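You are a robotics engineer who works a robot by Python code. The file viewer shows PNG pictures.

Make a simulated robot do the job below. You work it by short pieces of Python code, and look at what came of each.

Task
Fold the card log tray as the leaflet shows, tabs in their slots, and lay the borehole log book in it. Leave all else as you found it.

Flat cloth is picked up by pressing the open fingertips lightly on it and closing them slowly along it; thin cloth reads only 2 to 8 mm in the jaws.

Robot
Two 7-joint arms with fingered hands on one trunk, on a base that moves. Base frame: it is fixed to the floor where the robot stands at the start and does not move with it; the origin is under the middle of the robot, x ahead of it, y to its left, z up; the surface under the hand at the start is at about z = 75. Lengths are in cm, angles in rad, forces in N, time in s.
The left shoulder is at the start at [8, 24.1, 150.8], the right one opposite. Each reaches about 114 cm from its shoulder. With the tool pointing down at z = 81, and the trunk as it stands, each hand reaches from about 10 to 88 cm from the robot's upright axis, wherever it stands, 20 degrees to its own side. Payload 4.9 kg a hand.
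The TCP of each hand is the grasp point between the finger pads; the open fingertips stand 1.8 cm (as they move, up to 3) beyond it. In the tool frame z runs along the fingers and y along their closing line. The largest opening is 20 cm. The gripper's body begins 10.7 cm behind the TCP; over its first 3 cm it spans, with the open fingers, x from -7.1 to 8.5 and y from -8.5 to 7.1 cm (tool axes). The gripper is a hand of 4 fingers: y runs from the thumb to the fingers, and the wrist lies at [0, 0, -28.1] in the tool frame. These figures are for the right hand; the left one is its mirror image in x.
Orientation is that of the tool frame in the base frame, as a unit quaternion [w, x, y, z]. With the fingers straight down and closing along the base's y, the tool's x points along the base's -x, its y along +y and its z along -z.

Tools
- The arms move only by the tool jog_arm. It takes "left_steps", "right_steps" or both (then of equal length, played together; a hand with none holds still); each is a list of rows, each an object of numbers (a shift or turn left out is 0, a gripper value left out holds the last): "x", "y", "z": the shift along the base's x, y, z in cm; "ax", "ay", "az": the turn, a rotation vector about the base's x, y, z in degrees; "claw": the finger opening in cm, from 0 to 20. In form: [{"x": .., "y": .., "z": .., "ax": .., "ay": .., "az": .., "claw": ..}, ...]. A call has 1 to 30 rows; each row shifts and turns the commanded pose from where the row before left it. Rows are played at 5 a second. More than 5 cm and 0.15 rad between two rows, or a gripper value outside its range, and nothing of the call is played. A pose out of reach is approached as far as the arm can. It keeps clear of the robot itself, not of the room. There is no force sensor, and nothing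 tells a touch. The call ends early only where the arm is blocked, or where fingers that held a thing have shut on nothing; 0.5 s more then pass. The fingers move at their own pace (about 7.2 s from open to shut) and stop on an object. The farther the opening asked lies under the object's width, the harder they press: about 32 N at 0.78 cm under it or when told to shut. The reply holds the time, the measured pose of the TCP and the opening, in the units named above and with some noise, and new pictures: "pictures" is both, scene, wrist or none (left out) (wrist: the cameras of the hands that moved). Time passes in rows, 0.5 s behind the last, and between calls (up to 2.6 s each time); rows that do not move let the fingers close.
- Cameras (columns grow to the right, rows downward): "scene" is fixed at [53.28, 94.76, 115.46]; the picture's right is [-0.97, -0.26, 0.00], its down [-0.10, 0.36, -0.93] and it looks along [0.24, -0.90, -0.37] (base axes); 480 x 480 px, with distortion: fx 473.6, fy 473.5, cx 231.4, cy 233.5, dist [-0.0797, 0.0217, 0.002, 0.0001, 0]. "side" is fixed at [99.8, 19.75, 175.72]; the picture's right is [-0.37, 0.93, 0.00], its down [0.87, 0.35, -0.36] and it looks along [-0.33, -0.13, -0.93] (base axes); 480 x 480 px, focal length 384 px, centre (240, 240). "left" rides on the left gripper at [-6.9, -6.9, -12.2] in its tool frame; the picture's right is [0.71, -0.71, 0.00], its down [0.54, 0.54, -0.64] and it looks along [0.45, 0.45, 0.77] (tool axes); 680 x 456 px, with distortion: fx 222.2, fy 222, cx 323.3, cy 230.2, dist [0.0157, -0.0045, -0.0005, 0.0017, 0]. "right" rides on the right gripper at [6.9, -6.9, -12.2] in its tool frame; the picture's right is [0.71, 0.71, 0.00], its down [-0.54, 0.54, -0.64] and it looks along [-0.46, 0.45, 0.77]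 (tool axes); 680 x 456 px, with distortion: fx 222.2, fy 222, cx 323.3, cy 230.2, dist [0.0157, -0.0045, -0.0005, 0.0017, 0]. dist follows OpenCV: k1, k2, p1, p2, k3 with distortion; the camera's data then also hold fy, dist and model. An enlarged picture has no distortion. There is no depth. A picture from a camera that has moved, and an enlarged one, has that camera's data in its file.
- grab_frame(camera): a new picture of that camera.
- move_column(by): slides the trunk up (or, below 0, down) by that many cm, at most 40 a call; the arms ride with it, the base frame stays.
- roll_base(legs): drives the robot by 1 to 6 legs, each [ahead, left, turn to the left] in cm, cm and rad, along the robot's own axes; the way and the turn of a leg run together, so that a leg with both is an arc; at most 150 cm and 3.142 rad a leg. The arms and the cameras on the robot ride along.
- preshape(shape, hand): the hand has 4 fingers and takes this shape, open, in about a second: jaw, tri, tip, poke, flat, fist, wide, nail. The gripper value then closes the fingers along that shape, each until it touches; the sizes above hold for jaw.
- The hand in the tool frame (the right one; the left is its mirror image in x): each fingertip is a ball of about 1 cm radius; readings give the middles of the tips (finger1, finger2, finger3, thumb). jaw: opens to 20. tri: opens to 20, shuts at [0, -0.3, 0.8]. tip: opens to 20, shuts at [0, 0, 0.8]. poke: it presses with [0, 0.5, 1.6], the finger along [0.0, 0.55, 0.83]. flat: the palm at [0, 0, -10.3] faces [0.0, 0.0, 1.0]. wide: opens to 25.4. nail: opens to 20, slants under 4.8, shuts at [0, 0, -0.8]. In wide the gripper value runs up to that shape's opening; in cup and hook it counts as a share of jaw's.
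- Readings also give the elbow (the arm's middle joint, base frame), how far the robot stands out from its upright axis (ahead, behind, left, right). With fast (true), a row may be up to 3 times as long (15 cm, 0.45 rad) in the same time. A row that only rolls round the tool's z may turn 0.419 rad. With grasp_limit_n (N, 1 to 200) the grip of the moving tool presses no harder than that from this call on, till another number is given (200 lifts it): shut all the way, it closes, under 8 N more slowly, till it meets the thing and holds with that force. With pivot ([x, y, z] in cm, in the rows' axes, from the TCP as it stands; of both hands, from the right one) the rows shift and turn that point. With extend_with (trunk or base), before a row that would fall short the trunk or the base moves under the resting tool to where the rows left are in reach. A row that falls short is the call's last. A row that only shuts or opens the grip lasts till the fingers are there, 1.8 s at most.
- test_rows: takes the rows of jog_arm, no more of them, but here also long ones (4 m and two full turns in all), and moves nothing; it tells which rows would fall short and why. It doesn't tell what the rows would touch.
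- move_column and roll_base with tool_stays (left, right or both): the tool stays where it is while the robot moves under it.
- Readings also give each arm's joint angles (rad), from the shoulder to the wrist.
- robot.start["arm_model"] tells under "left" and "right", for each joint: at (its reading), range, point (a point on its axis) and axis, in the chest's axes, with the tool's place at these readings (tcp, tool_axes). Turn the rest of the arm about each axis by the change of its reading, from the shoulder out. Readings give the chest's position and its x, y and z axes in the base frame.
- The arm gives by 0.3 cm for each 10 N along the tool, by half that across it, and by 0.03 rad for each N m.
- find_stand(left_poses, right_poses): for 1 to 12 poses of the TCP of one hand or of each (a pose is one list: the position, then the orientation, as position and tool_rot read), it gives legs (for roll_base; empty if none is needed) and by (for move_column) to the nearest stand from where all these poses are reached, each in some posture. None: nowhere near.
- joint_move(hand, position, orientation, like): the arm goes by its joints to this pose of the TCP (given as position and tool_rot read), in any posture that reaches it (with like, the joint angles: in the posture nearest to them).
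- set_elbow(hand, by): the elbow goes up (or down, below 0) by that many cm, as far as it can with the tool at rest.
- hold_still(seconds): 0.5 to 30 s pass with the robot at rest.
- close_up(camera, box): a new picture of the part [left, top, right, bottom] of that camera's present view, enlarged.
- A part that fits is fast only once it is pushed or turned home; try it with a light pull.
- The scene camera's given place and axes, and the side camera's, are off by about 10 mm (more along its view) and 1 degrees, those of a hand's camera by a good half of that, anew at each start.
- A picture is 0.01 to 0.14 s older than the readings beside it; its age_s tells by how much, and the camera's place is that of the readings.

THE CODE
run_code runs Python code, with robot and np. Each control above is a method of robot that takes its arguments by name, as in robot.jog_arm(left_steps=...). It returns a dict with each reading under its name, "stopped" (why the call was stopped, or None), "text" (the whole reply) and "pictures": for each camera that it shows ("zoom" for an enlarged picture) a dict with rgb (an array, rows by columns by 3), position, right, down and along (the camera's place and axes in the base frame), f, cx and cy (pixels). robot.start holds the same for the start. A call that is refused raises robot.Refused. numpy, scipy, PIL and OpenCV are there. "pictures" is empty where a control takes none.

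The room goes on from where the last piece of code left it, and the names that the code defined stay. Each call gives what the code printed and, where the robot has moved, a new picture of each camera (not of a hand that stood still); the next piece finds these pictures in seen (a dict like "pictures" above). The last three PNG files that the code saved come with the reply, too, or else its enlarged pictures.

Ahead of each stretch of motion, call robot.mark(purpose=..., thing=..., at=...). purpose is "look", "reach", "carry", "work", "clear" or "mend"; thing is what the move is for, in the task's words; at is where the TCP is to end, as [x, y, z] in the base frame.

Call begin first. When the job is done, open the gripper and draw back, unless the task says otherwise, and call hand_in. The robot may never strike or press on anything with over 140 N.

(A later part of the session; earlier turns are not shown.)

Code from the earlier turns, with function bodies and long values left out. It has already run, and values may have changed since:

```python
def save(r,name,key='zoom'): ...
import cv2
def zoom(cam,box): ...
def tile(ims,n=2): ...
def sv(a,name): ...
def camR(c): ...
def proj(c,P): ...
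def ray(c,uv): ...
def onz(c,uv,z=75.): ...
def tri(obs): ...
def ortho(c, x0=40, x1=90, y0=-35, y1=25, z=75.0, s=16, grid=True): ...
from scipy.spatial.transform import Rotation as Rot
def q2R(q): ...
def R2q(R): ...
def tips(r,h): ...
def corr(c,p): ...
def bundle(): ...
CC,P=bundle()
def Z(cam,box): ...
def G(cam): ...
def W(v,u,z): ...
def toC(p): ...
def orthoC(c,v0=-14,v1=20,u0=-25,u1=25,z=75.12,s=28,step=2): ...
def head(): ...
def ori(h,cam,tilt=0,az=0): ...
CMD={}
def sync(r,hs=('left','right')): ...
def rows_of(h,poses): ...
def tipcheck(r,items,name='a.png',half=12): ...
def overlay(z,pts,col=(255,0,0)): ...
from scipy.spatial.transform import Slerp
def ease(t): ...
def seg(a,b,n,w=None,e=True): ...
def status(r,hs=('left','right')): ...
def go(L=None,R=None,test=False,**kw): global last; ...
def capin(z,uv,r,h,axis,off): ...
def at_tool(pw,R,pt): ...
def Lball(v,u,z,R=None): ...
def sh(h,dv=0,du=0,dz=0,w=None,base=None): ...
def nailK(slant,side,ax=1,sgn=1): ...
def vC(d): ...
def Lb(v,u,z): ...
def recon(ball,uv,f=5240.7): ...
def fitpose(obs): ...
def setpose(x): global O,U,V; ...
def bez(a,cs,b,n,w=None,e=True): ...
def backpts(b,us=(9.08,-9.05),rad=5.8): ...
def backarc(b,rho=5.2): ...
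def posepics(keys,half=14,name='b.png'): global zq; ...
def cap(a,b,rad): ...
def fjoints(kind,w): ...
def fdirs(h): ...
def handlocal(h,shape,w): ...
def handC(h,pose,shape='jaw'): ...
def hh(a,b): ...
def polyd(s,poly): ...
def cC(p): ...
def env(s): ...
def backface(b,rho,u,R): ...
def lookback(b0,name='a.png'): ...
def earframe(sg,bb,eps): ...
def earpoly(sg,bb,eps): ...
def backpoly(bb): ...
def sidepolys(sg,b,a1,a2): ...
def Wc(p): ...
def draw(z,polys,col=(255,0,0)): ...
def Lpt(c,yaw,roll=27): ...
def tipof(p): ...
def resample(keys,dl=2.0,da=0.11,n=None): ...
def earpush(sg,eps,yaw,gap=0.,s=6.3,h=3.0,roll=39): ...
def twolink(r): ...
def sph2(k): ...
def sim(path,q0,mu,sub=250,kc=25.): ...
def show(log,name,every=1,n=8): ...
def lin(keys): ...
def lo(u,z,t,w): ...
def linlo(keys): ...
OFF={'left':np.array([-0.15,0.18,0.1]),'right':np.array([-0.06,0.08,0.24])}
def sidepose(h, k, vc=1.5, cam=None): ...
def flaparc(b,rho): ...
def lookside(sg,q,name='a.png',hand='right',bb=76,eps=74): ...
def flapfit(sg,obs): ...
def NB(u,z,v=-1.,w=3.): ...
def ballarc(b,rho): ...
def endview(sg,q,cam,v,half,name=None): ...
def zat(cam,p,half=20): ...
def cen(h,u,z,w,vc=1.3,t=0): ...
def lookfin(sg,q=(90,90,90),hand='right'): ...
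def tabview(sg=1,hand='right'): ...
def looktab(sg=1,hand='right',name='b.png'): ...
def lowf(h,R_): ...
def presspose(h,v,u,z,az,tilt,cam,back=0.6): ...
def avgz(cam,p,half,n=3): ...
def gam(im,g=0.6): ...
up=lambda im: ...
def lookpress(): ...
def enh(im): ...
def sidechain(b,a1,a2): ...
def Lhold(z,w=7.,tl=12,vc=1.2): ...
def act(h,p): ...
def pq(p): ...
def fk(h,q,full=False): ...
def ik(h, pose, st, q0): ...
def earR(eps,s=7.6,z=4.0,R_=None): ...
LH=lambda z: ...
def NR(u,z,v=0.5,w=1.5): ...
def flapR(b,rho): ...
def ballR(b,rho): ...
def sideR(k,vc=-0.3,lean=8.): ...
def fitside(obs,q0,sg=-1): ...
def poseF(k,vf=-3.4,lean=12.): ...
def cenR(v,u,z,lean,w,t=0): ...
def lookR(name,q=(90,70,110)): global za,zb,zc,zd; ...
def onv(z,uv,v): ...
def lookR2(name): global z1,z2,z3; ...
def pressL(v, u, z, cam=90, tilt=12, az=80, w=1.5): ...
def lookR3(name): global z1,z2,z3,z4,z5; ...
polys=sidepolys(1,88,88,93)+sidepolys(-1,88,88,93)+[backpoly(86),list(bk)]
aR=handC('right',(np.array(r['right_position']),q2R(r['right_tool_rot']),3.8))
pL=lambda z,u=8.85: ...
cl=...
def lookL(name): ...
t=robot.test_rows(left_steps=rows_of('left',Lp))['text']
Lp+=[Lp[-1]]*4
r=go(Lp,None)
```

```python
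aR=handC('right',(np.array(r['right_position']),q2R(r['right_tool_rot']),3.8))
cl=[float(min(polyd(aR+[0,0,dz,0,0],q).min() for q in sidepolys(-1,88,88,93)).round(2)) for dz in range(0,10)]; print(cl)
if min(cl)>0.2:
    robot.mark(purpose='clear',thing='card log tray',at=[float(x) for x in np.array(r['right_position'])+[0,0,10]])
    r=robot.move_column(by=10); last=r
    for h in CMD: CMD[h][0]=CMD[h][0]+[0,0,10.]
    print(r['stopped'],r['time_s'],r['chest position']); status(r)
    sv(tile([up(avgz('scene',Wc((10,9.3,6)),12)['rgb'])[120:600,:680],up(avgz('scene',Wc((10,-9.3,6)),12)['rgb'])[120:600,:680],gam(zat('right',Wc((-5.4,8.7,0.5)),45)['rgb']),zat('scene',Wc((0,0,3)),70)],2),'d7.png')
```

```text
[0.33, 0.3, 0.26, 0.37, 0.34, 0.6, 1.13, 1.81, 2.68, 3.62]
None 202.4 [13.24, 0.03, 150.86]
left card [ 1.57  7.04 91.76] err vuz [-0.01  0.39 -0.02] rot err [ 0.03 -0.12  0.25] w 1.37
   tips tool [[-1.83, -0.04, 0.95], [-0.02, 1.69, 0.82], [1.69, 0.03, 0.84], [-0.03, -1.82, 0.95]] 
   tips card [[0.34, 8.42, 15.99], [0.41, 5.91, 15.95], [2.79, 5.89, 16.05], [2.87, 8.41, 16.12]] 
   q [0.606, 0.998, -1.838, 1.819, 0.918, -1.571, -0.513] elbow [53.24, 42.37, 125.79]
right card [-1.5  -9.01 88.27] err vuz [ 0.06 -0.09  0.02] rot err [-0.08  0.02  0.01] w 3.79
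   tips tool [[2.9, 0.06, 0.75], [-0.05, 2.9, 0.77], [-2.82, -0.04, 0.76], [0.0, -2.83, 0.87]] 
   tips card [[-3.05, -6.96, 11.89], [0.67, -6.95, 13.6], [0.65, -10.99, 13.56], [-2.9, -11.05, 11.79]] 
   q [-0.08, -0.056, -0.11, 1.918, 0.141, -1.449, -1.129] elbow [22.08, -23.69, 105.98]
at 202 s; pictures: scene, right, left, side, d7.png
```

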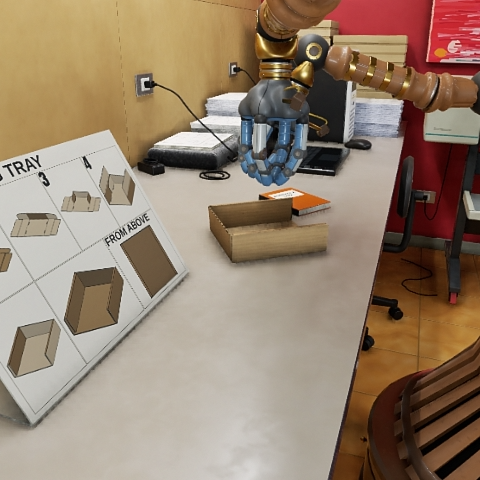

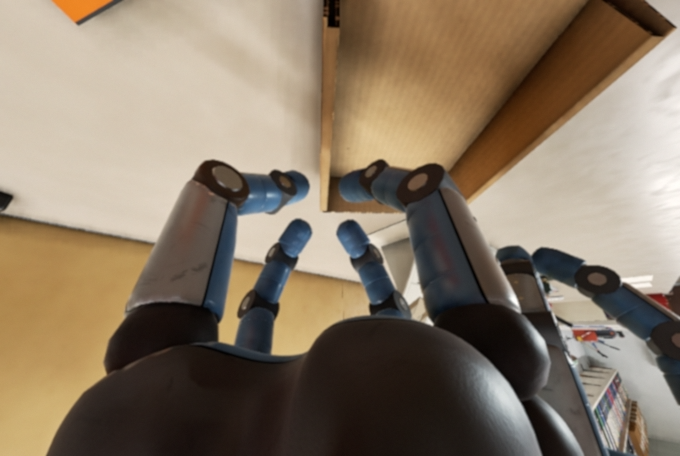

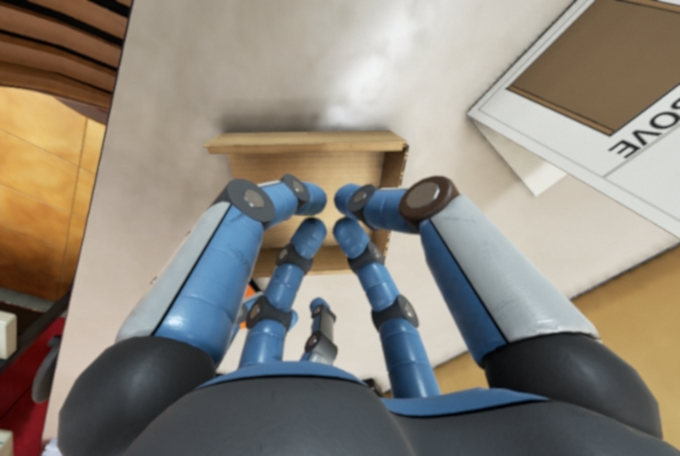

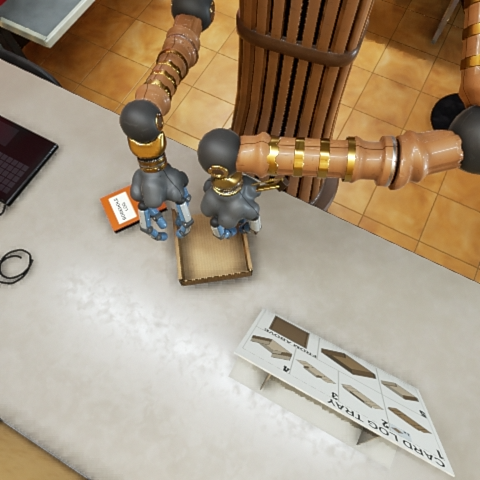

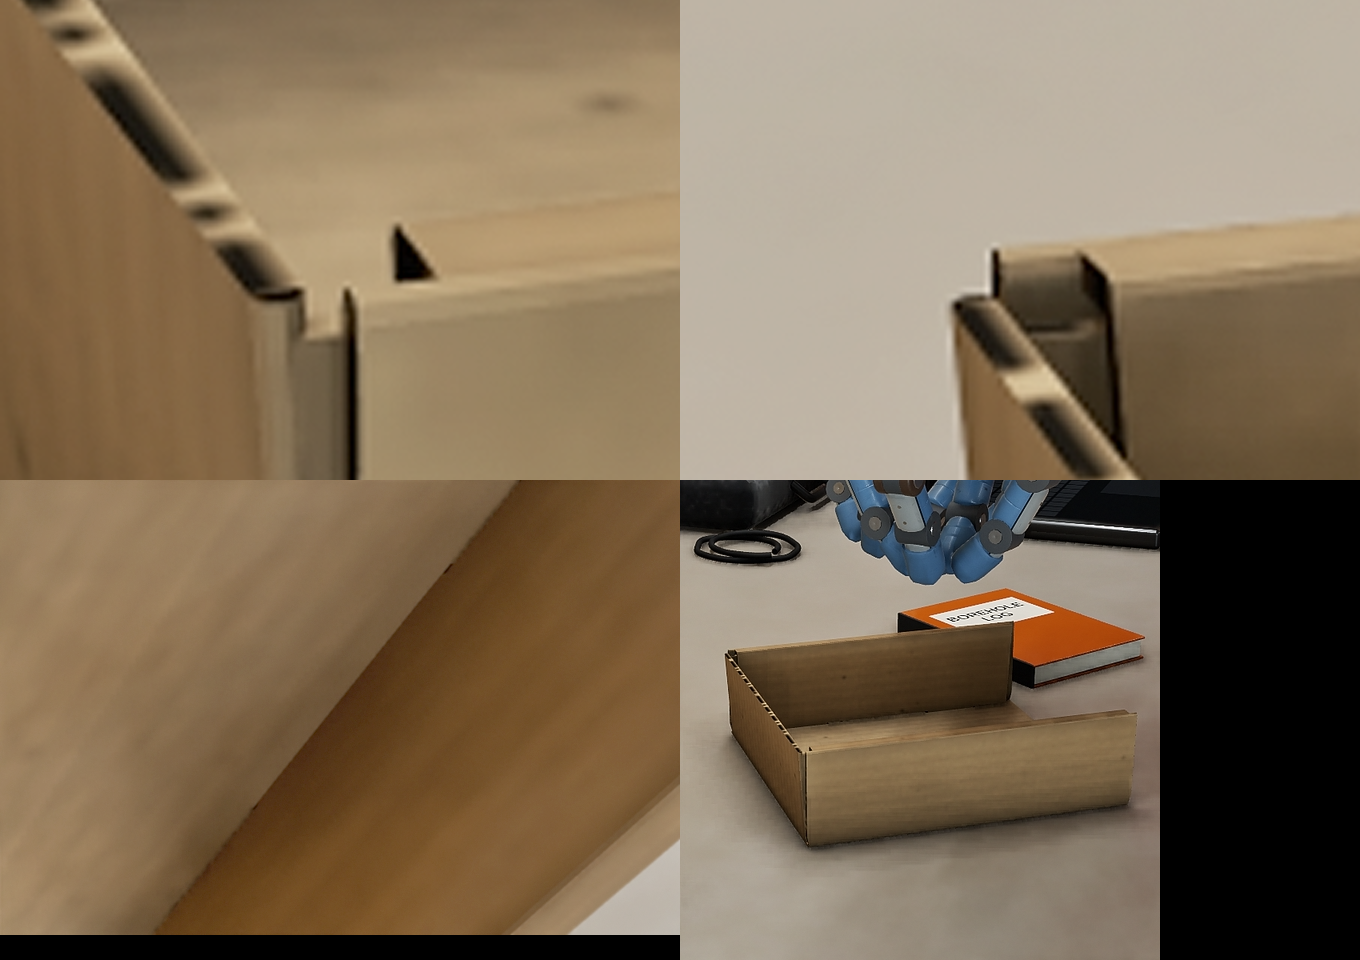

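```python
a=[cv2.resize(gam(avgz('scene',Wc((v,-8.5,0.4)),12,6)['rgb'],.7)[140:340],None,fx=3,fy=3,interpolation=cv2.INTER_CUBIC) for v in (5,-5.6,-9)]
sv(np.vstack(a),'d8.png')
sv(tile([Z('scene',[0,120,200,320]),Z('scene',[0,230,200,430]),np.rot90(Z('side',[260,300,440,480])['rgb'],2)],3),'d9.png')
```

```text
at 202 s; pictures: d8.png, d9.png
```

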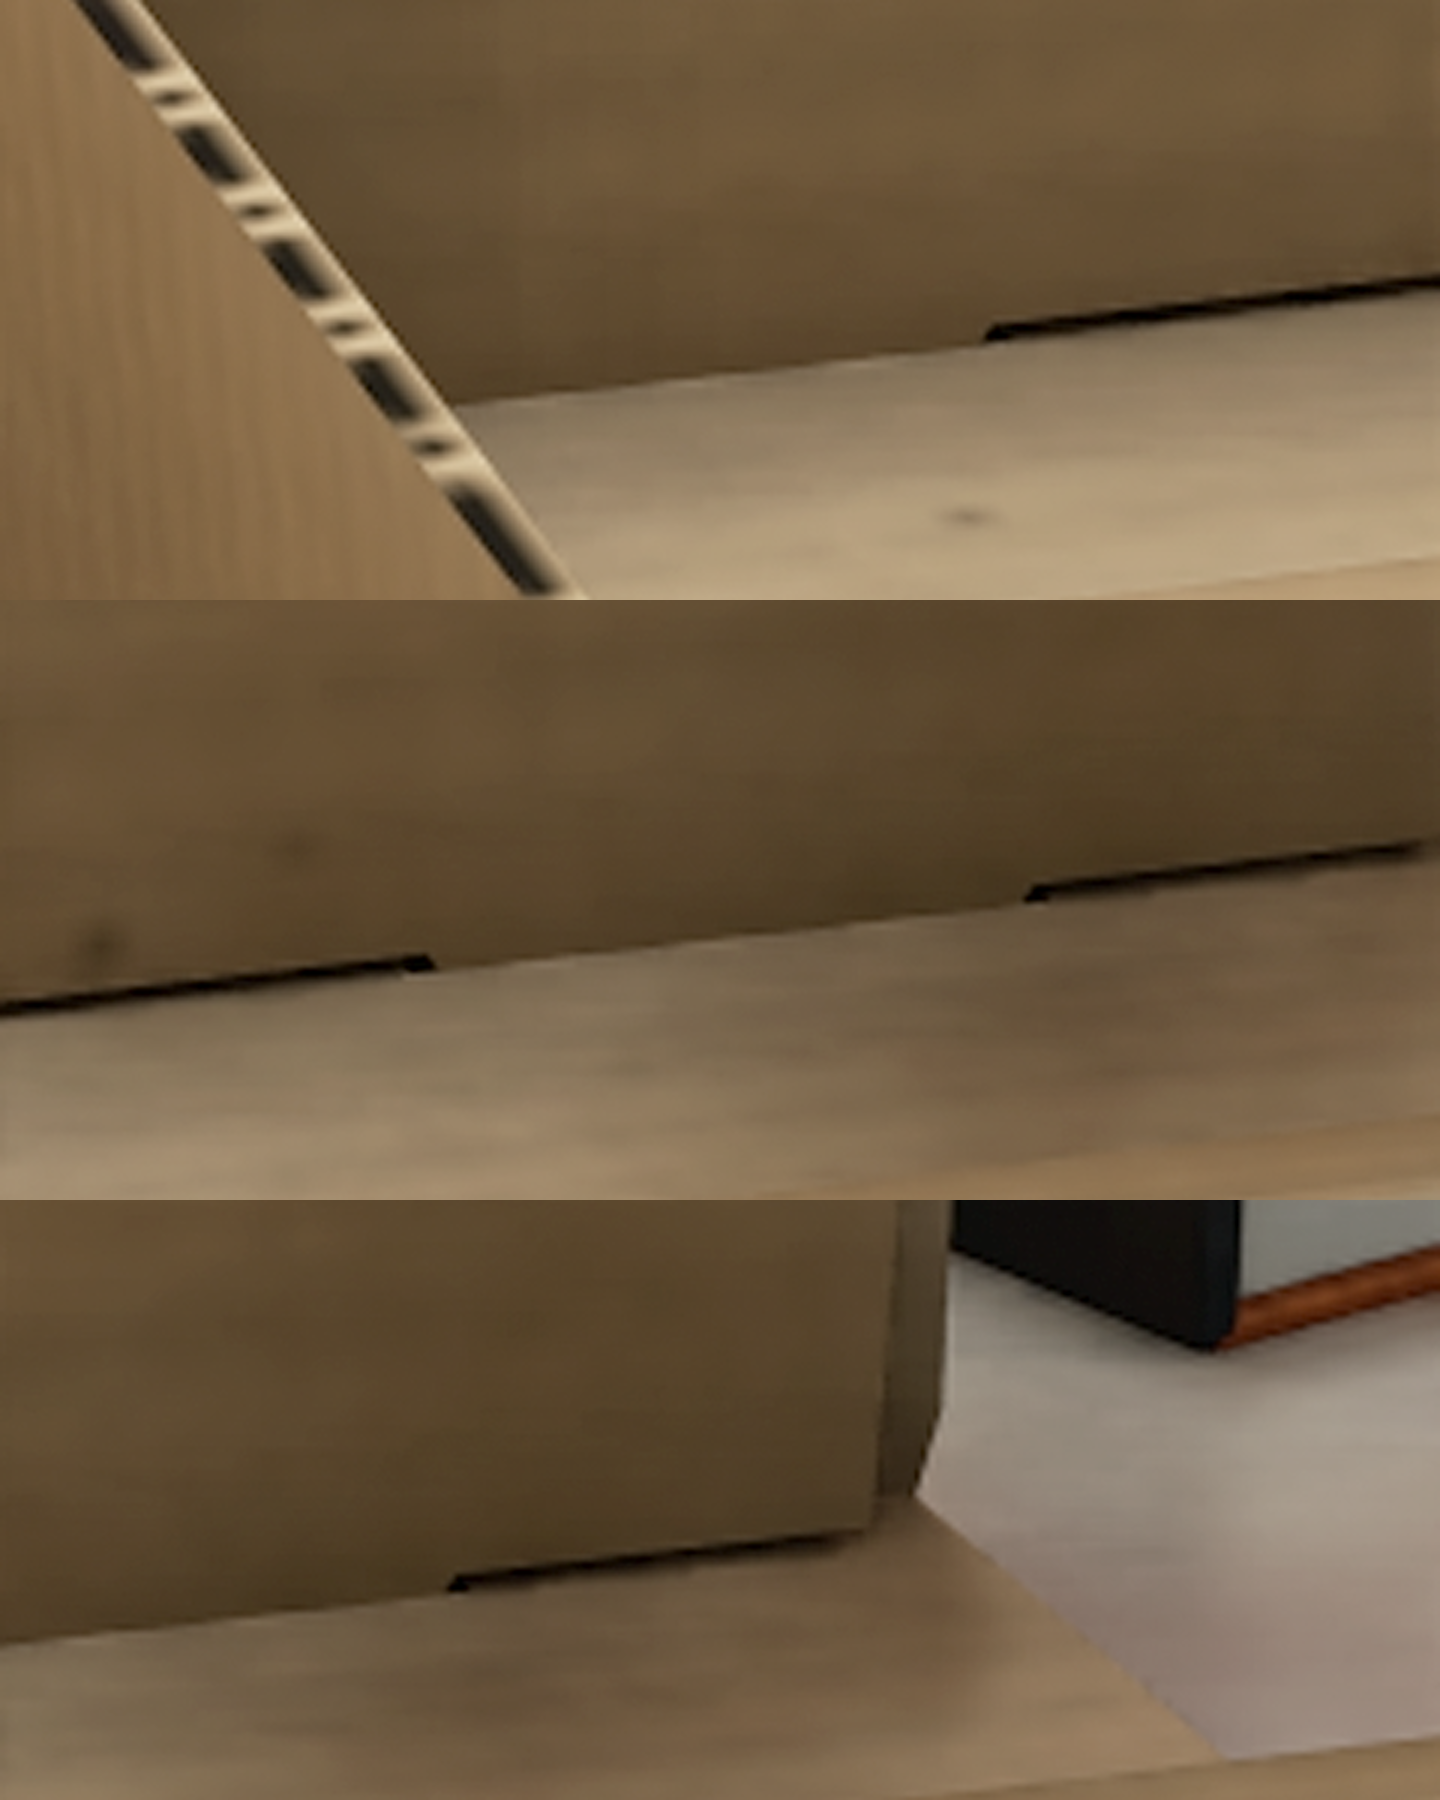

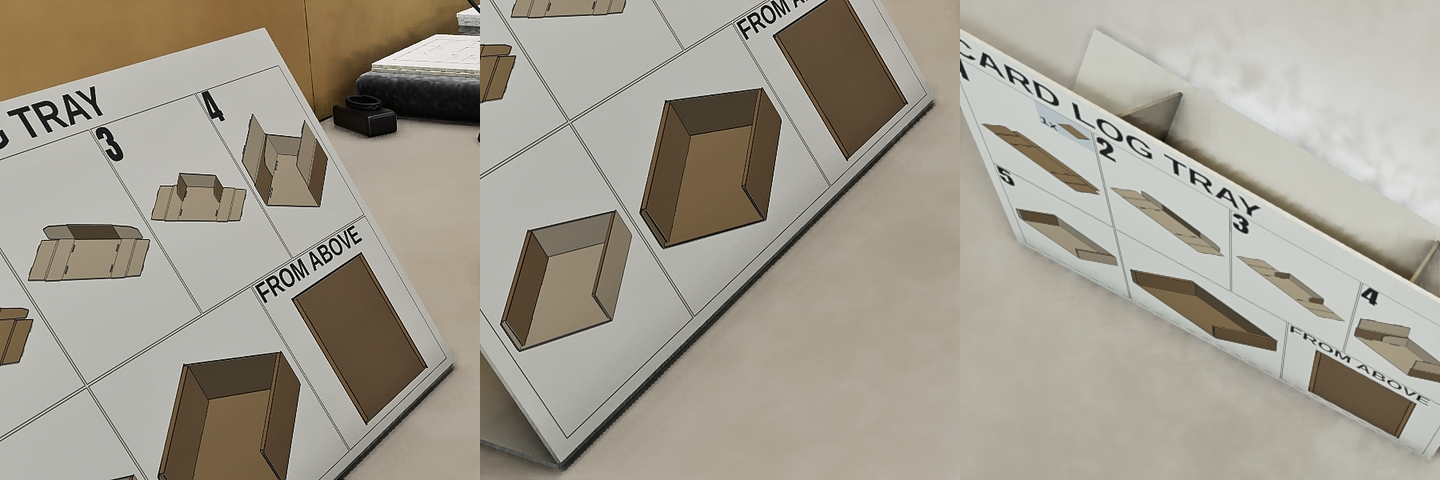

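View /workdir/runs/start0/d8.png

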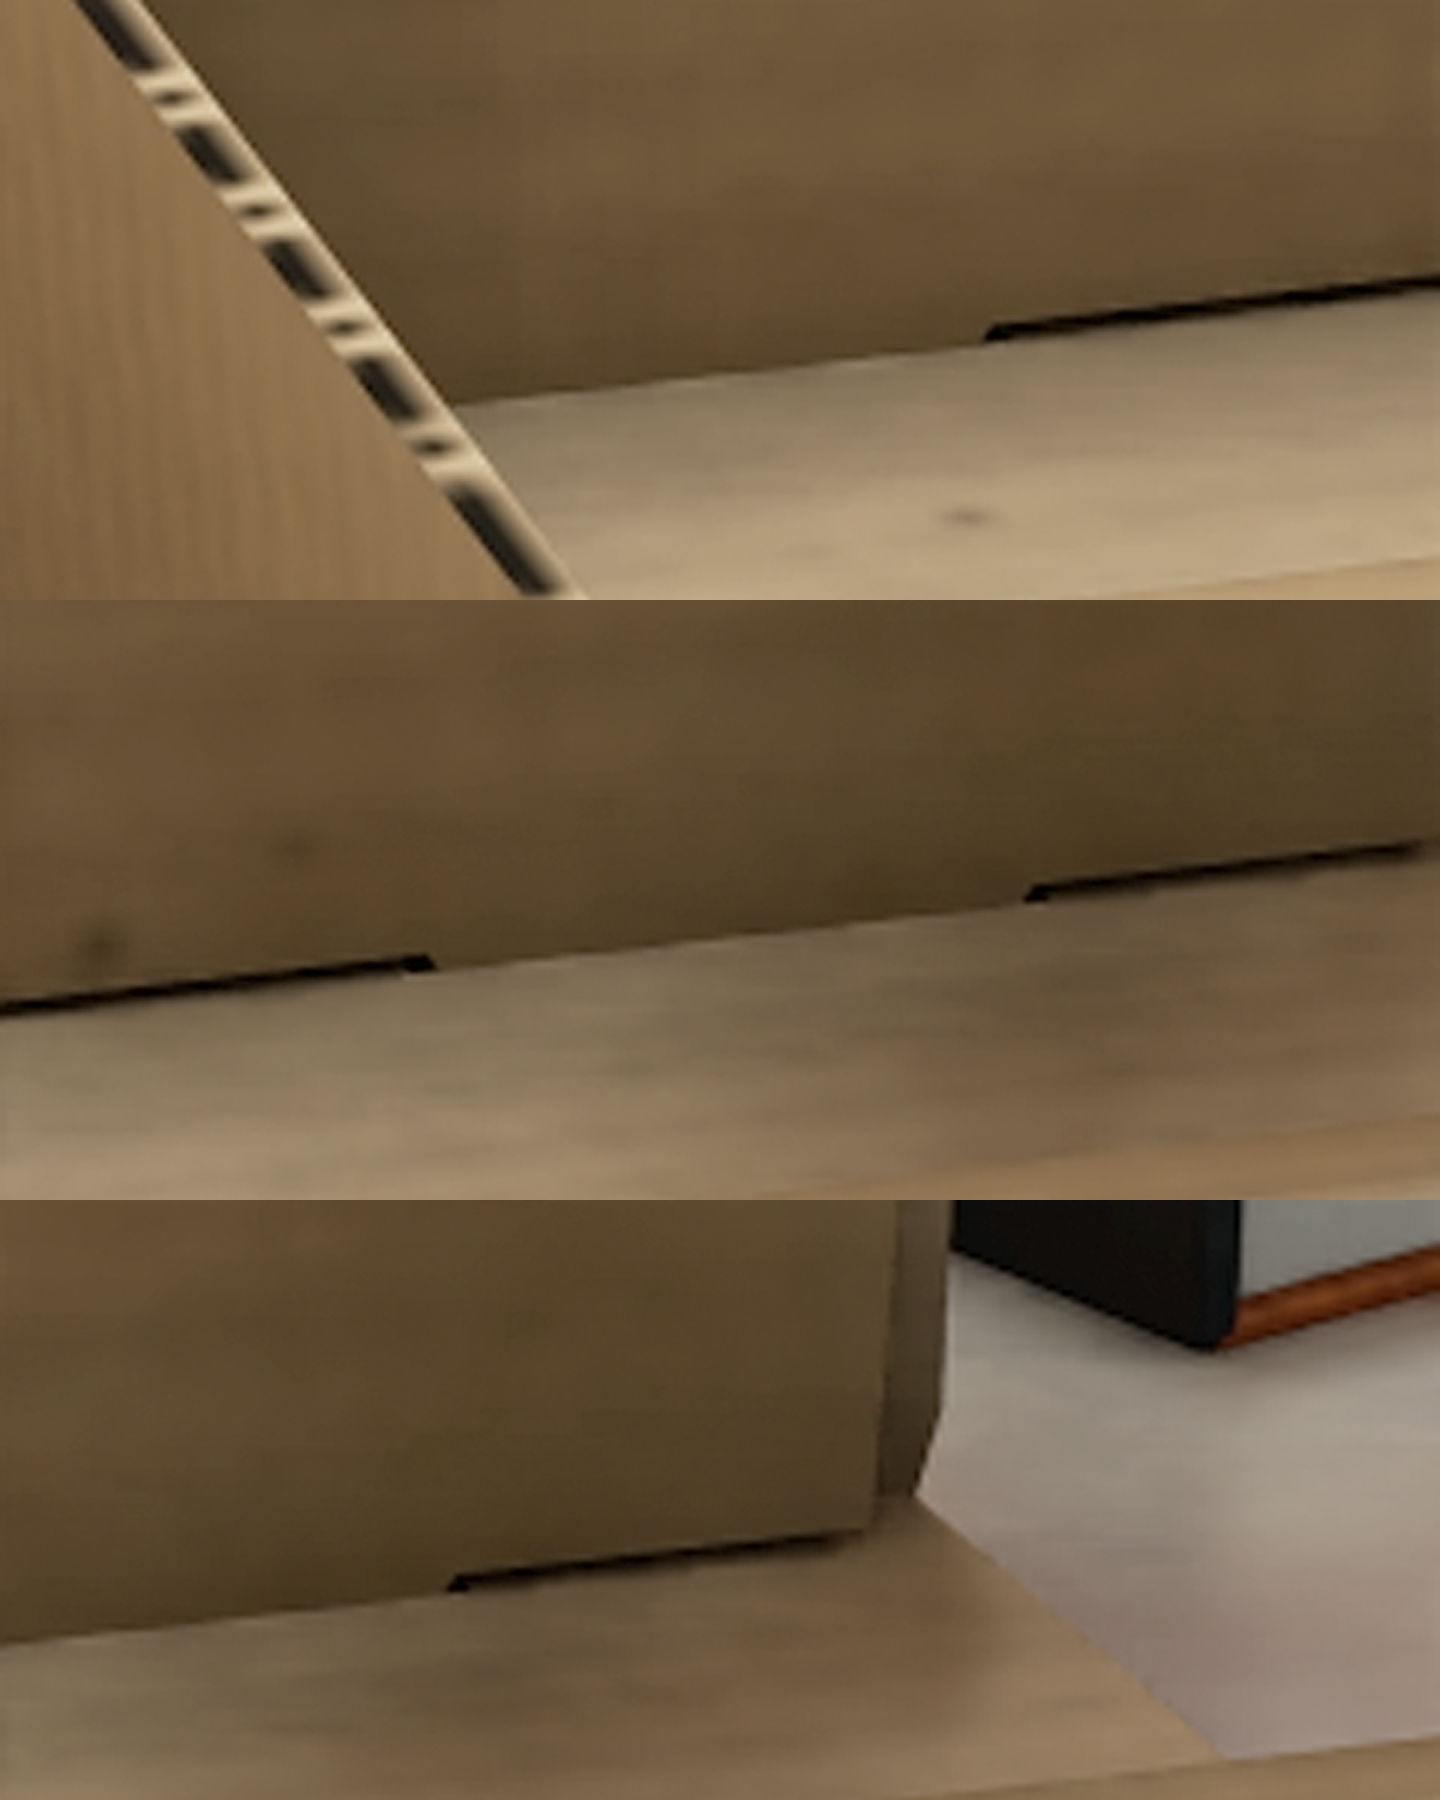

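```python
bk=np.array([cC(P[k]) for k in('kA','kB','kC','kD')]); bc=bk.mean(0); la=(bk[0]-bk[1]+bk[3]-bk[2])/2; hb=np.degrees(np.arctan2(la[1],la[0])); print(bc,hb,np.linalg.norm(la))
OFF['right']=np.array([-0.02,0.,0.1])
RB=ori('right',315+hb); print(vC(RB[:,1]))
Rt=(Wc(np.array([bc[0],bc[1],8.0])-OFF['right']),RB,20.)
Rp=bez(CMD['right'],[Wc((-9,-16,13.5))],Rt,16)
Lt=(np.array([58.,32,99]),CMD['left'][1],10.)
Lp=seg(CMD['left'],Lt,16)
polys=sidepolys(1,88,92,90)+sidepolys(-1,88,90,92)+[backpoly(86)]
for i,(l,p) in enumerate(zip(Lp,Rp)):
    a=handC('left',(l[0],l[1],min(10,1.5+.56*i))); b=handC('right',(p[0],p[1],3.8+.56*i)); print(hh(a,b),env(a)['leaf'],min(polyd(b,q).min() for q in polys).round(1),env(b)['book'])
b=handC('right',Rt,'tip'); print(min(polyd(b,q).min() for q in polys).round(1),env(b))
print(max(np.linalg.norm([x['ax'],x['ay'],x['az']]) for x in rows_of('right',Rp)))
print(robot.test_rows(left_steps=rows_of('left',Lp),right_steps=rows_of('right',Rp))['text'][:80])
st=(12.2,-.15,0,150.8); q=np.array(r['right_joint angles'])
for p in (Rt,(Wc((bc[0],bc[1],1.9)),RB,20),(Wc((-9,-12,11)),ori('right',280),20),(Wc((-1,0,11)),ori('right',315),20),(Wc((-1,0,2)),ori('right',315),20)):
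    q,e=ik('right',p,st,q); print(q.round(2),round(e,2))
```

```text
[-15.72 -20.7    1.76] -70.94182858826191 15.945938139695238
[-0.33  0.95  0.  ]
(2.99, 4, 4) 20.3 4.6 12.3
(4.41, 4, 4) 20.0 4.4 11.9
(6.62, 4, 4) 19.6 4.2 11.2
(8.75, 1, 1) 19.2 4.1 10.3
(11.37, 1, 1) 19.0 4.0 9.4
(14.53, 1, 1) 19.1 4.0 8.3
(18.11, 1, 1) 19.5 4.4 7.6
(21.98, 1, 1) 20.2 4.5 7.2
(25.97, 1, 1) 21.2 4.0 6.8
(29.91, 1, 1) 22.4 3.8 6.3
(33.67, 1, 1) 23.5 4.0 5.8
(37.1, 1, 1) 24.5 4.9 5.3
(39.61, 1, 4) 25.4 6.0 4.8
(41.46, 1, 4) 26.0 7.0 4.5
(42.56, 1, 4) 26.3 7.6 4.3
(42.89, 1, 4) 26.2 7.8 4.2
6.0 {'leaf': 33.2, 'book': 5.0, 'table': 6.1}
6.255953298517053
every row is in reach
left fingertips at the last pose, as now bent (base frame)
[ 0.05  0.01  0.    1.77  0.   -1.79 -2.48] 0.0
[ 0.05  0.01  0.    1.63  0.   -1.64 -2.49] 0.0
[-0.05  0.07 -0.13  1.78  0.01 -1.86 -2.87] 0.0
[ 0.35  0.29 -0.98  1.64  0.25 -1.8  -3.  ] 0.0
[ 0.37  0.29 -1.05  1.44  0.25 -1.58 -3.  ] 0.0
at 202 s; pictures: scene, side
```

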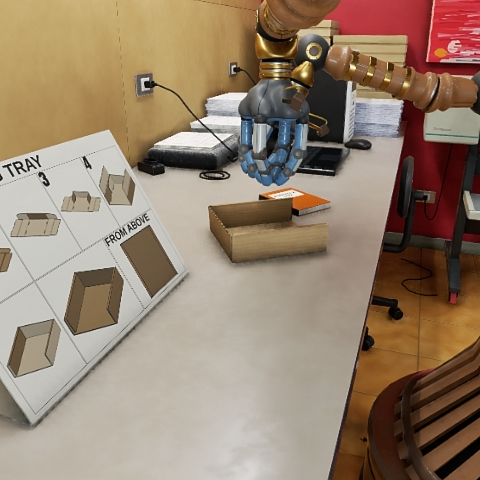

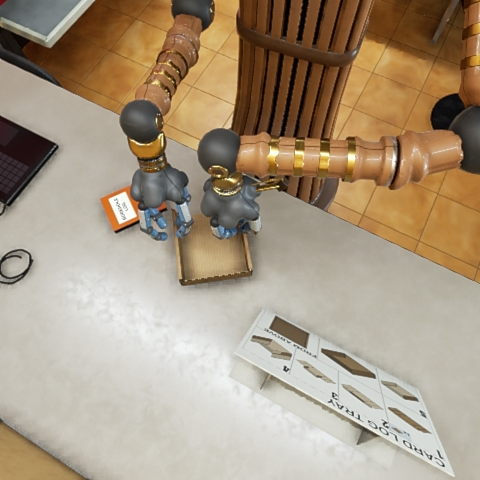

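```python
RB=ori('right',135+hb); print(vC(RB[:,1]))
Rt=(Wc(np.array([bc[0],bc[1],7.0])-OFF['right']),RB,20.)
sl=Slerp([0,1],Rot.from_matrix([CMD['right'][1],RB]))
Rp=[(p[0],p[1],20.) for p in resample([tuple(CMD['right']),(Wc((-10,-16.5,12.3)),sl(0.58).as_matrix(),20.),Rt],2,0.115)]
Lp=seg(CMD['left'],Lt,14); Lp+=[Lp[-1]]*(len(Rp)-14)
cl=[]
for i,(l,p) in enumerate(zip(Lp,Rp)):
    a=handC('left',(l[0],l[1],min(10,1.5+.56*i))); b=handC('right',(p[0],p[1],3.8+.56*i)); cl.append((hh(a,b)[0],min(polyd(b,q).min() for q in polys).round(1),env(b)['book']))
b=handC('right',Rt,'tip'); c2=min(polyd(b,q).min() for q in polys); print(len(Rp),np.min(cl,0),c2,env(b),max(np.linalg.norm([x['ax'],x['ay'],x['az']]) for x in rows_of('right',Rp)))
q=np.array(r['right_joint angles'])
for p in Rp[::4]+[Rt,(Wc((-9,-12,11)),ori('right',100),20),(Wc((-1,0,11)),ori('right',135),20),(Wc((-1,0,2)),ori('right',135),20)]:
    q,e=ik('right',p,st,q); print(q.round(2),round(e,2))
t=robot.test_rows(left_steps=rows_of('left',Lp),right_steps=rows_of('right',Rp))['text']; print(t[:60])
if t.startswith('every row') and np.min(cl)>2 and c2>2:
    robot.mark(purpose='reach',thing='borehole log book',at=[float(x) for x in Wc((bc[0],bc[1],1.9))])
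    r=go(Lp,Rp,grasp_limit_n=200)
    r=robot.preshape(shape='tip',hand='right'); last=r; print(r['stopped']); status(r,['right'])
    zb_=[zat('right',P[k],30) for k in('kA','kB','kC','kD')]
    sv(tile([draw(z,[list(bk)]) for z in zb_]+[draw(G('right'),[list(bk)]),draw(zat('scene',Wc(bc),50),[list(bk)])],3),'e1.png')
```

```text
[ 0.33 -0.95  0.  ]
20 [3.29 4.1  3.2 ] 5.589295610847076 {'leaf': 33.1, 'book': 4.2, 'table': 5.1} 7.415826984765663
[-0.08 -0.05 -0.11  1.91  0.13 -1.46 -1.07] 0.0
[-0.06 -0.06 -0.11  1.94  0.06 -1.51 -0.73] 0.0
[-0.03 -0.06 -0.1   1.94 -0.01 -1.61 -0.3 ] 0.0
[ 0.01 -0.03 -0.08  1.9  -0.04 -1.72  0.13] 0.0
[ 0.05 -0.   -0.04  1.81 -0.02 -1.76  0.49] 0.0
[ 0.07  0.01 -0.01  1.75  0.   -1.76  0.66] 0.0
[-0.04  0.07 -0.14  1.78  0.01 -1.86  0.27] 0.0
[-0.18  0.19 -0.3   1.64  0.06 -1.83 -0.03] 0.0
[-0.18  0.18 -0.31  1.44  0.06 -1.61 -0.04] 0.0
every row is in reach
left fingertips at the last pose, as n
t 207.4 stopped: None
left card [ 6.19 34.71 99.18] err vuz [-0.19  0.29  0.18] rot err [-0.08 -0.11  0.25] w 9.96
   tips tool [[-5.87, -0.08, 0.81], [0.06, 5.89, 0.83], [5.98, 0.01, 0.73], [0.09, -6.01, 0.87]] 
   tips card [[2.11, 38.95, 23.61], [2.14, 30.56, 23.0], [10.47, 30.54, 23.52], [10.51, 38.95, 23.97]] 
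   q [1.309, 1.262, -2.056, 2.272, 0.967, -1.501, -0.744] elbow [34.85, 63.83, 135.46]
right card [-15.76 -20.69  81.7 ] err vuz [-0.07  0.01 -0.05] rot err [-0.14  0.31  0.31] w 19.87
   tips tool [[11.06, -0.03, 0.85], [-0.06, 11.01, 0.8], [-10.93, -0.03, 0.81], [-0.06, -11.05, 0.77]] 
   tips card [[-5.34, -17.0, 5.94], [-12.17, -31.1, 6.02], [-26.09, -24.29, 6.1], [-19.49, -10.29, 6.11]] 
   q [0.082, 0.003, -0.016, 1.761, -0.002, -1.768, 0.646] elbow [25.06, -24.14, 106.39]
None
right card [-15.76 -20.7   81.71] err vuz [-0.06  0.01 -0.04] rot err [-0.2   0.16  0.31] w 20.01
   tips tool [[14.31, 0.04, -1.02], [-0.06, 11.01, 0.8], [-14.58, 0.04, -1.34], [-0.06, -11.05, 0.77]] 
   tips card [[-2.24, -15.99, 7.82], [-12.16, -31.11, 6.06], [-29.49, -25.57, 8.27], [-19.48, -10.29, 6.09]] 
   q [0.082, 0.003, -0.016, 1.761, -0.002, -1.768, 0.646] elbow [25.06, -24.14, 106.39]
at 208 s; pictures: scene, right, left, side
```

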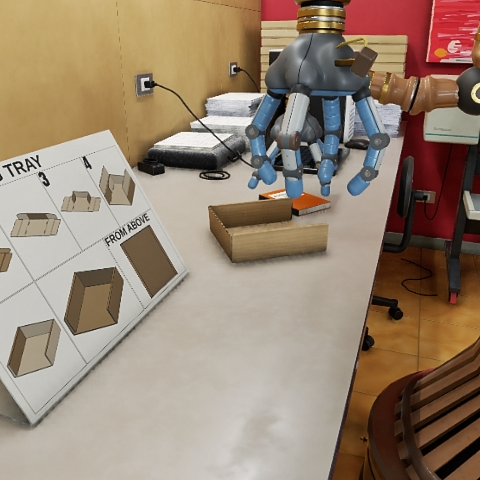

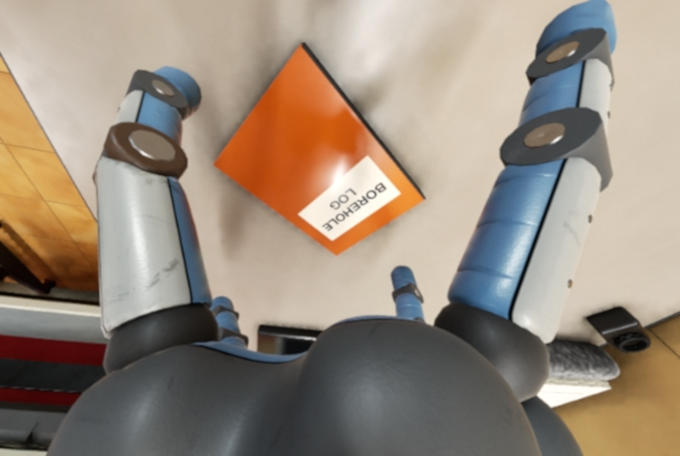

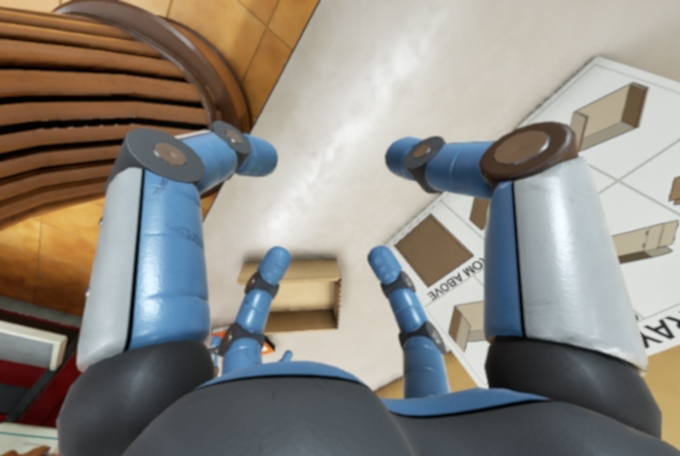

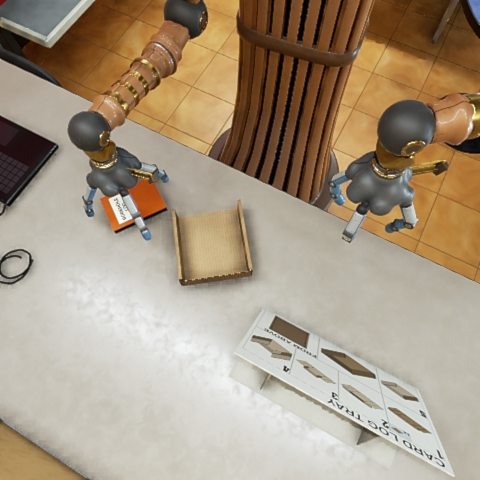

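View /workdir/runs/start0/e1.png

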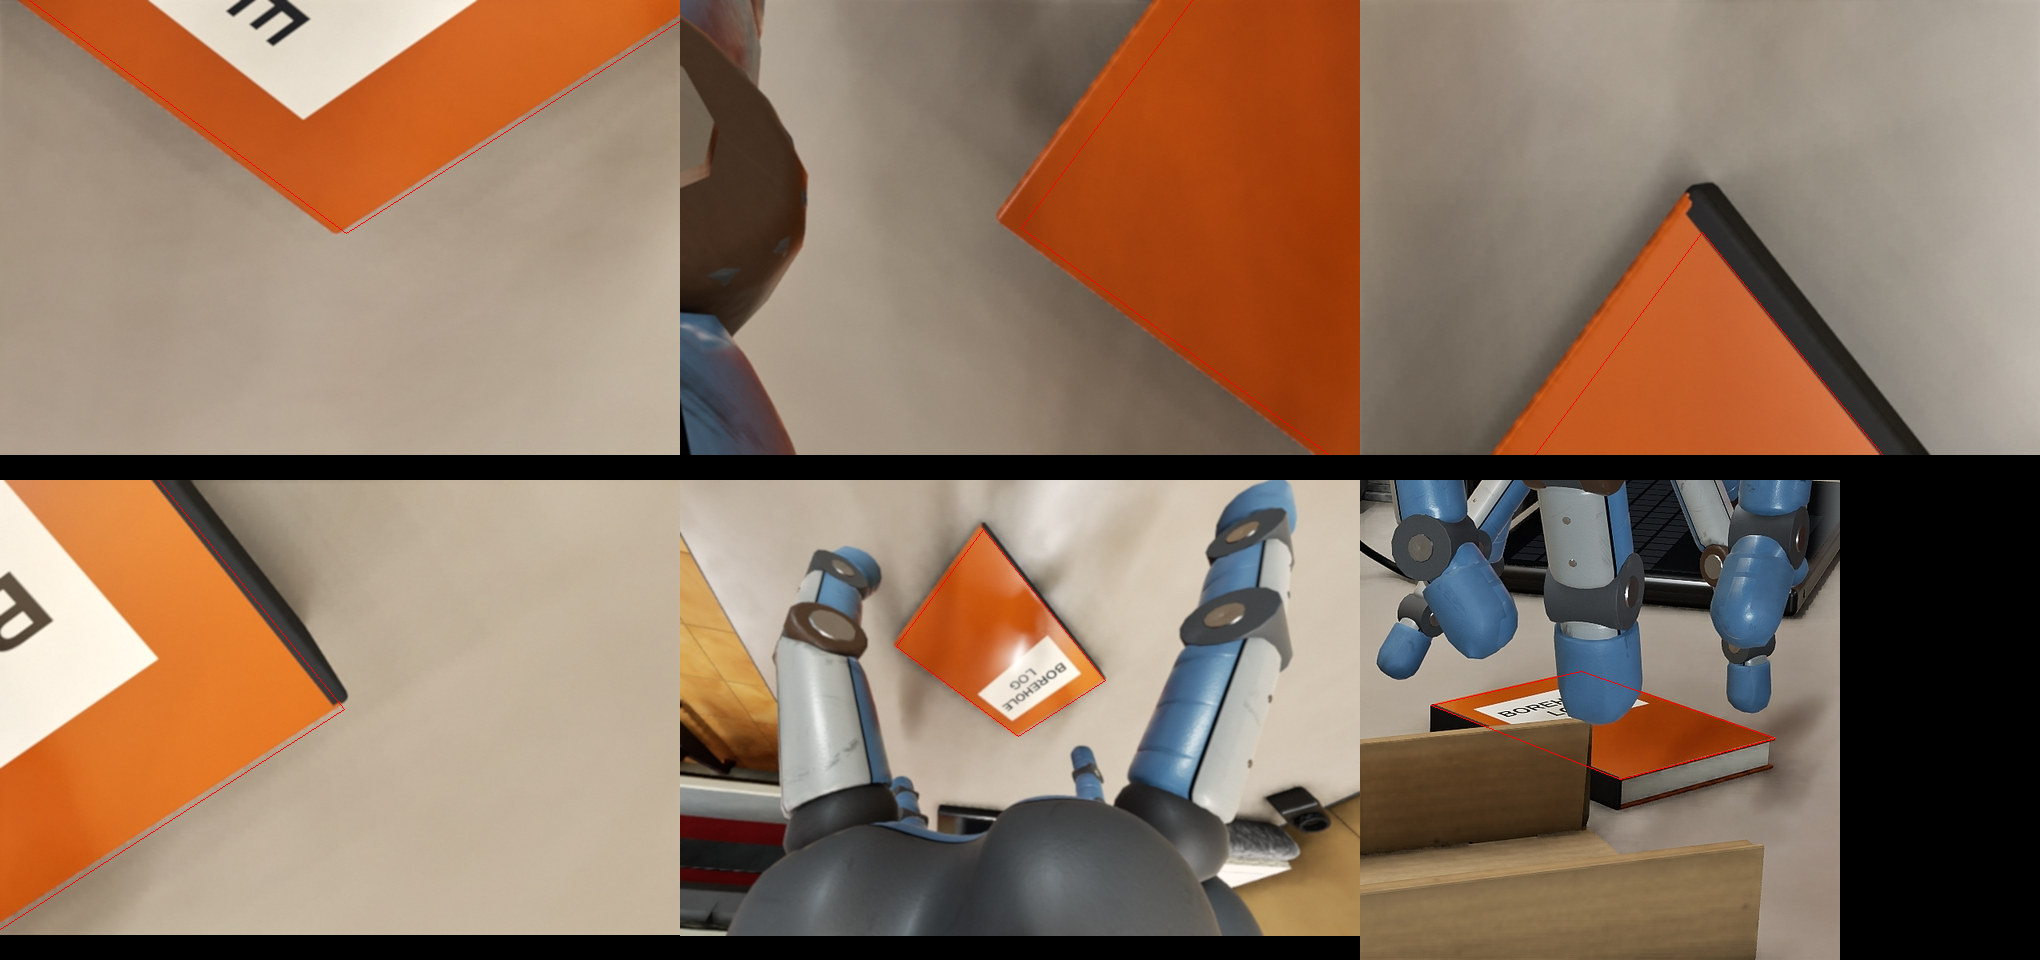

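```python
OFF['right']=np.array([-0.06,0.01,0.03]); ul=np.r_[la[:2]/np.linalg.norm(la[:2]),0]
g=(Wc(np.array([bc[0],bc[1],1.82])-0.15*ul-OFF['right']),RB,17.3)
Rp=seg(CMD['right'],g,7)+[(g[0],g[1],14.)]*3
robot.mark(purpose='reach',thing='borehole log book',at=[float(x) for x in g[0]])
r=go(None,Rp,grasp_limit_n=25)
T=tips(r,'right')
sv(tile([zat('scene',T[3],16),zat('right',T[3],50),zat('right',T[1],25)],3),'e2.png')
```

```text
t 214.6 stopped: None
right card [-15.31 -21.19  78.16] err vuz [ 0.39 -0.62  1.52] rot err [-2.58 -3.45 -0.26] w 13.32
   tips tool [[14.65, 0.06, -1.33], [0.02, 7.39, 0.8], [-14.58, 0.04, -1.34], [-0.06, -8.04, 0.78]] 
   tips card [[-1.47, -16.44, 4.72], [-12.9, -28.22, 3.07], [-29.14, -25.84, 4.57], [-17.93, -13.68, 1.93]] 
   q [0.072, -0.024, -0.024, 1.7, -0.04, -1.611, 0.672] elbow [23.79, -23.61, 106.32]
at 215 s; pictures: scene, right, side
```

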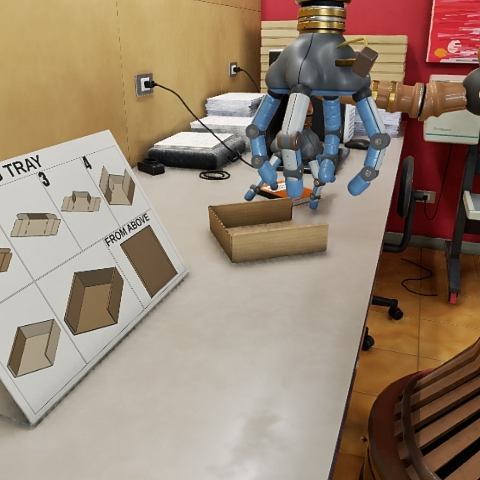

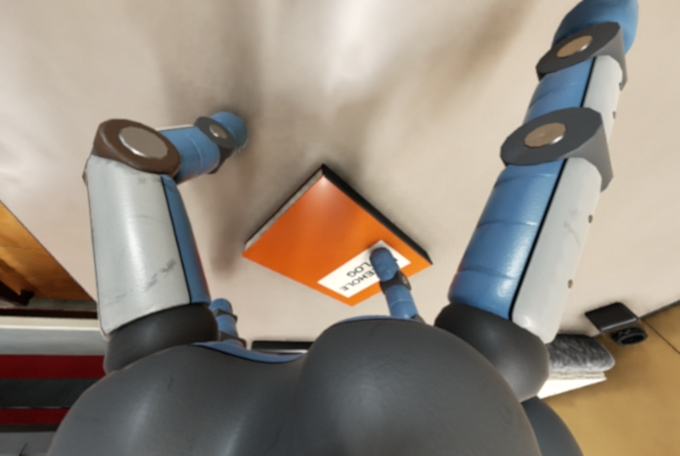

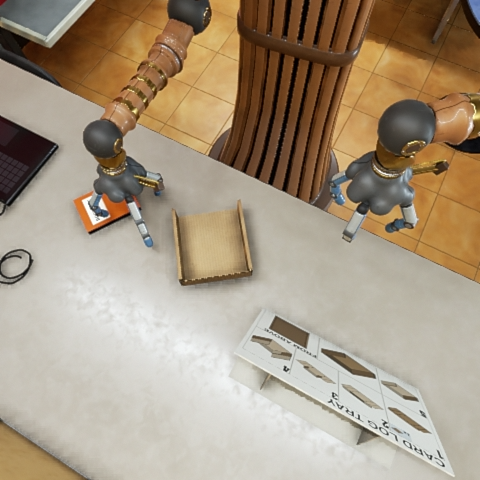

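View /workdir/runs/start0/e2.png

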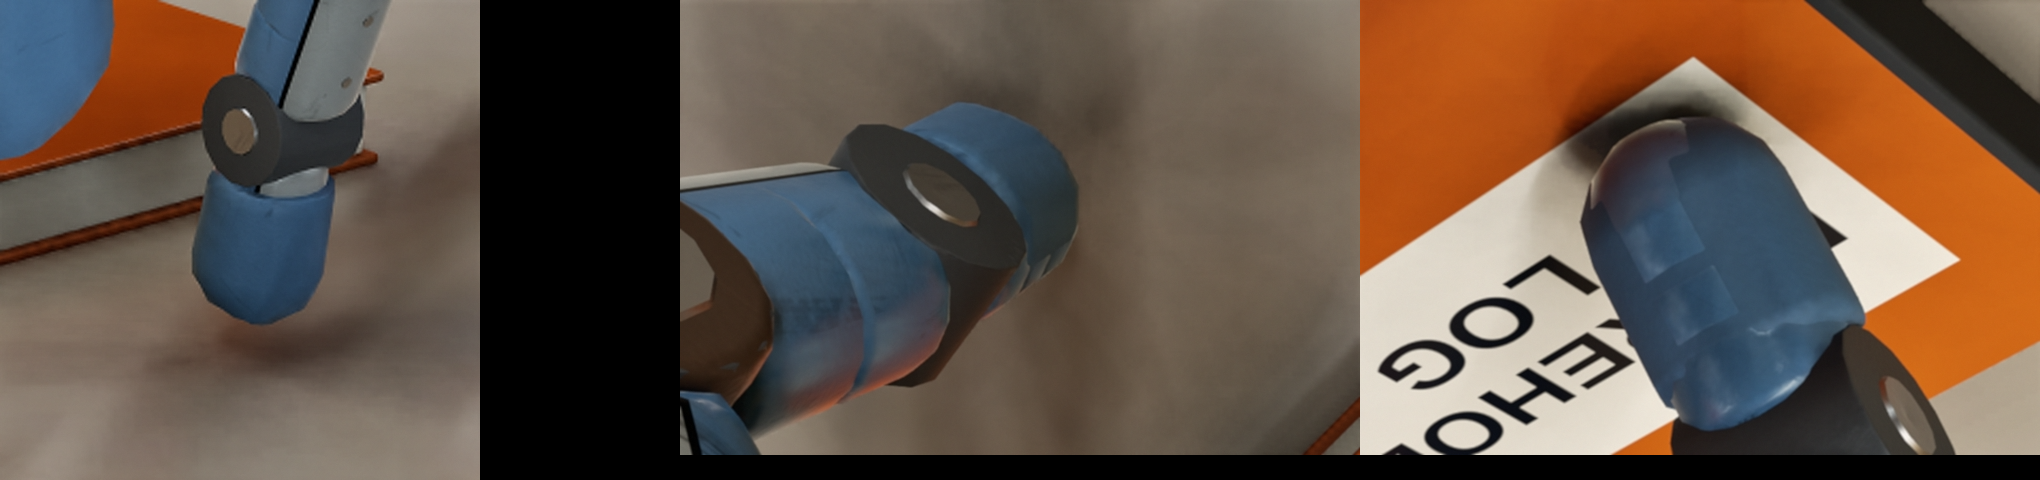

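```python
print(r['text'][:1500])
zr=G('right'); zs=zat('side',Wc((bc[0]+2,bc[1]-7,1.7)),50); zs2=zat('scene',Wc((bc[0]+2,bc[1]-7,1.7)),50)
for uv in ((349,305),(243,255),(323,174),(428,262)): print(cC(onz(zr,uv,76.6)).round(2))
sv(tile([zs,zs2,Z('right',[220,150,460,320])],3),'e3.png')
```

```text
time_s: 214.6
left_position: [57.65, 32.16, 99.18]
left_tool_rot: [-0.043, 0.991, -0.128, -0.001]
left_width: 9.96
left_shape: jaw
left_fingertips: [[-5.87, -0.08, 0.81], [0.06, 5.89, 0.83], [5.98, 0.01, 0.73], [0.09, -6.01, 0.87]]
left_joint angles: [1.304, 1.26, -2.054, 2.269, 0.969, -1.501, -0.744]
left_elbow: [34.91, 63.53, 135.13]
right_position: [67.04, -27.0, 78.16]
right_tool_rot: [0.033, 0.91, 0.413, 0.018]
right_width: 13.32
right_shape: tip
right_fingertips: [[14.65, 0.06, -1.33], [0.02, 7.39, 0.8], [-14.58, 0.04, -1.34], [-0.06, -8.04, 0.78]]
right_joint angles: [0.072, -0.024, -0.024, 1.7, -0.04, -1.611, 0.672]
right_elbow: [23.79, -23.61, 106.32]
right joints allow a turn about the tool's z of: [2.269, -3.665]
trunk travel left (down, up): [-52.6, 31.4]
robot x, y, heading: [12.18, -0.15, 0.002]
stands out: [65.5, 30.0, 72.0, 39.8]
chest position: [12.99, 0.31, 150.77]
chest axes: [[1.0, 0.0034, -0.0013], [-0.0034, 1.0, -0.0019], [0.0013, 0.0019, 1.0]]
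[-19.48 -36.83   1.75]
[-24.75 -22.5    1.75]
[-14.2  -18.34   1.75]
[ -8.92 -32.7    1.75]
at 215 s; pictures: none, as the robot has not moved
```

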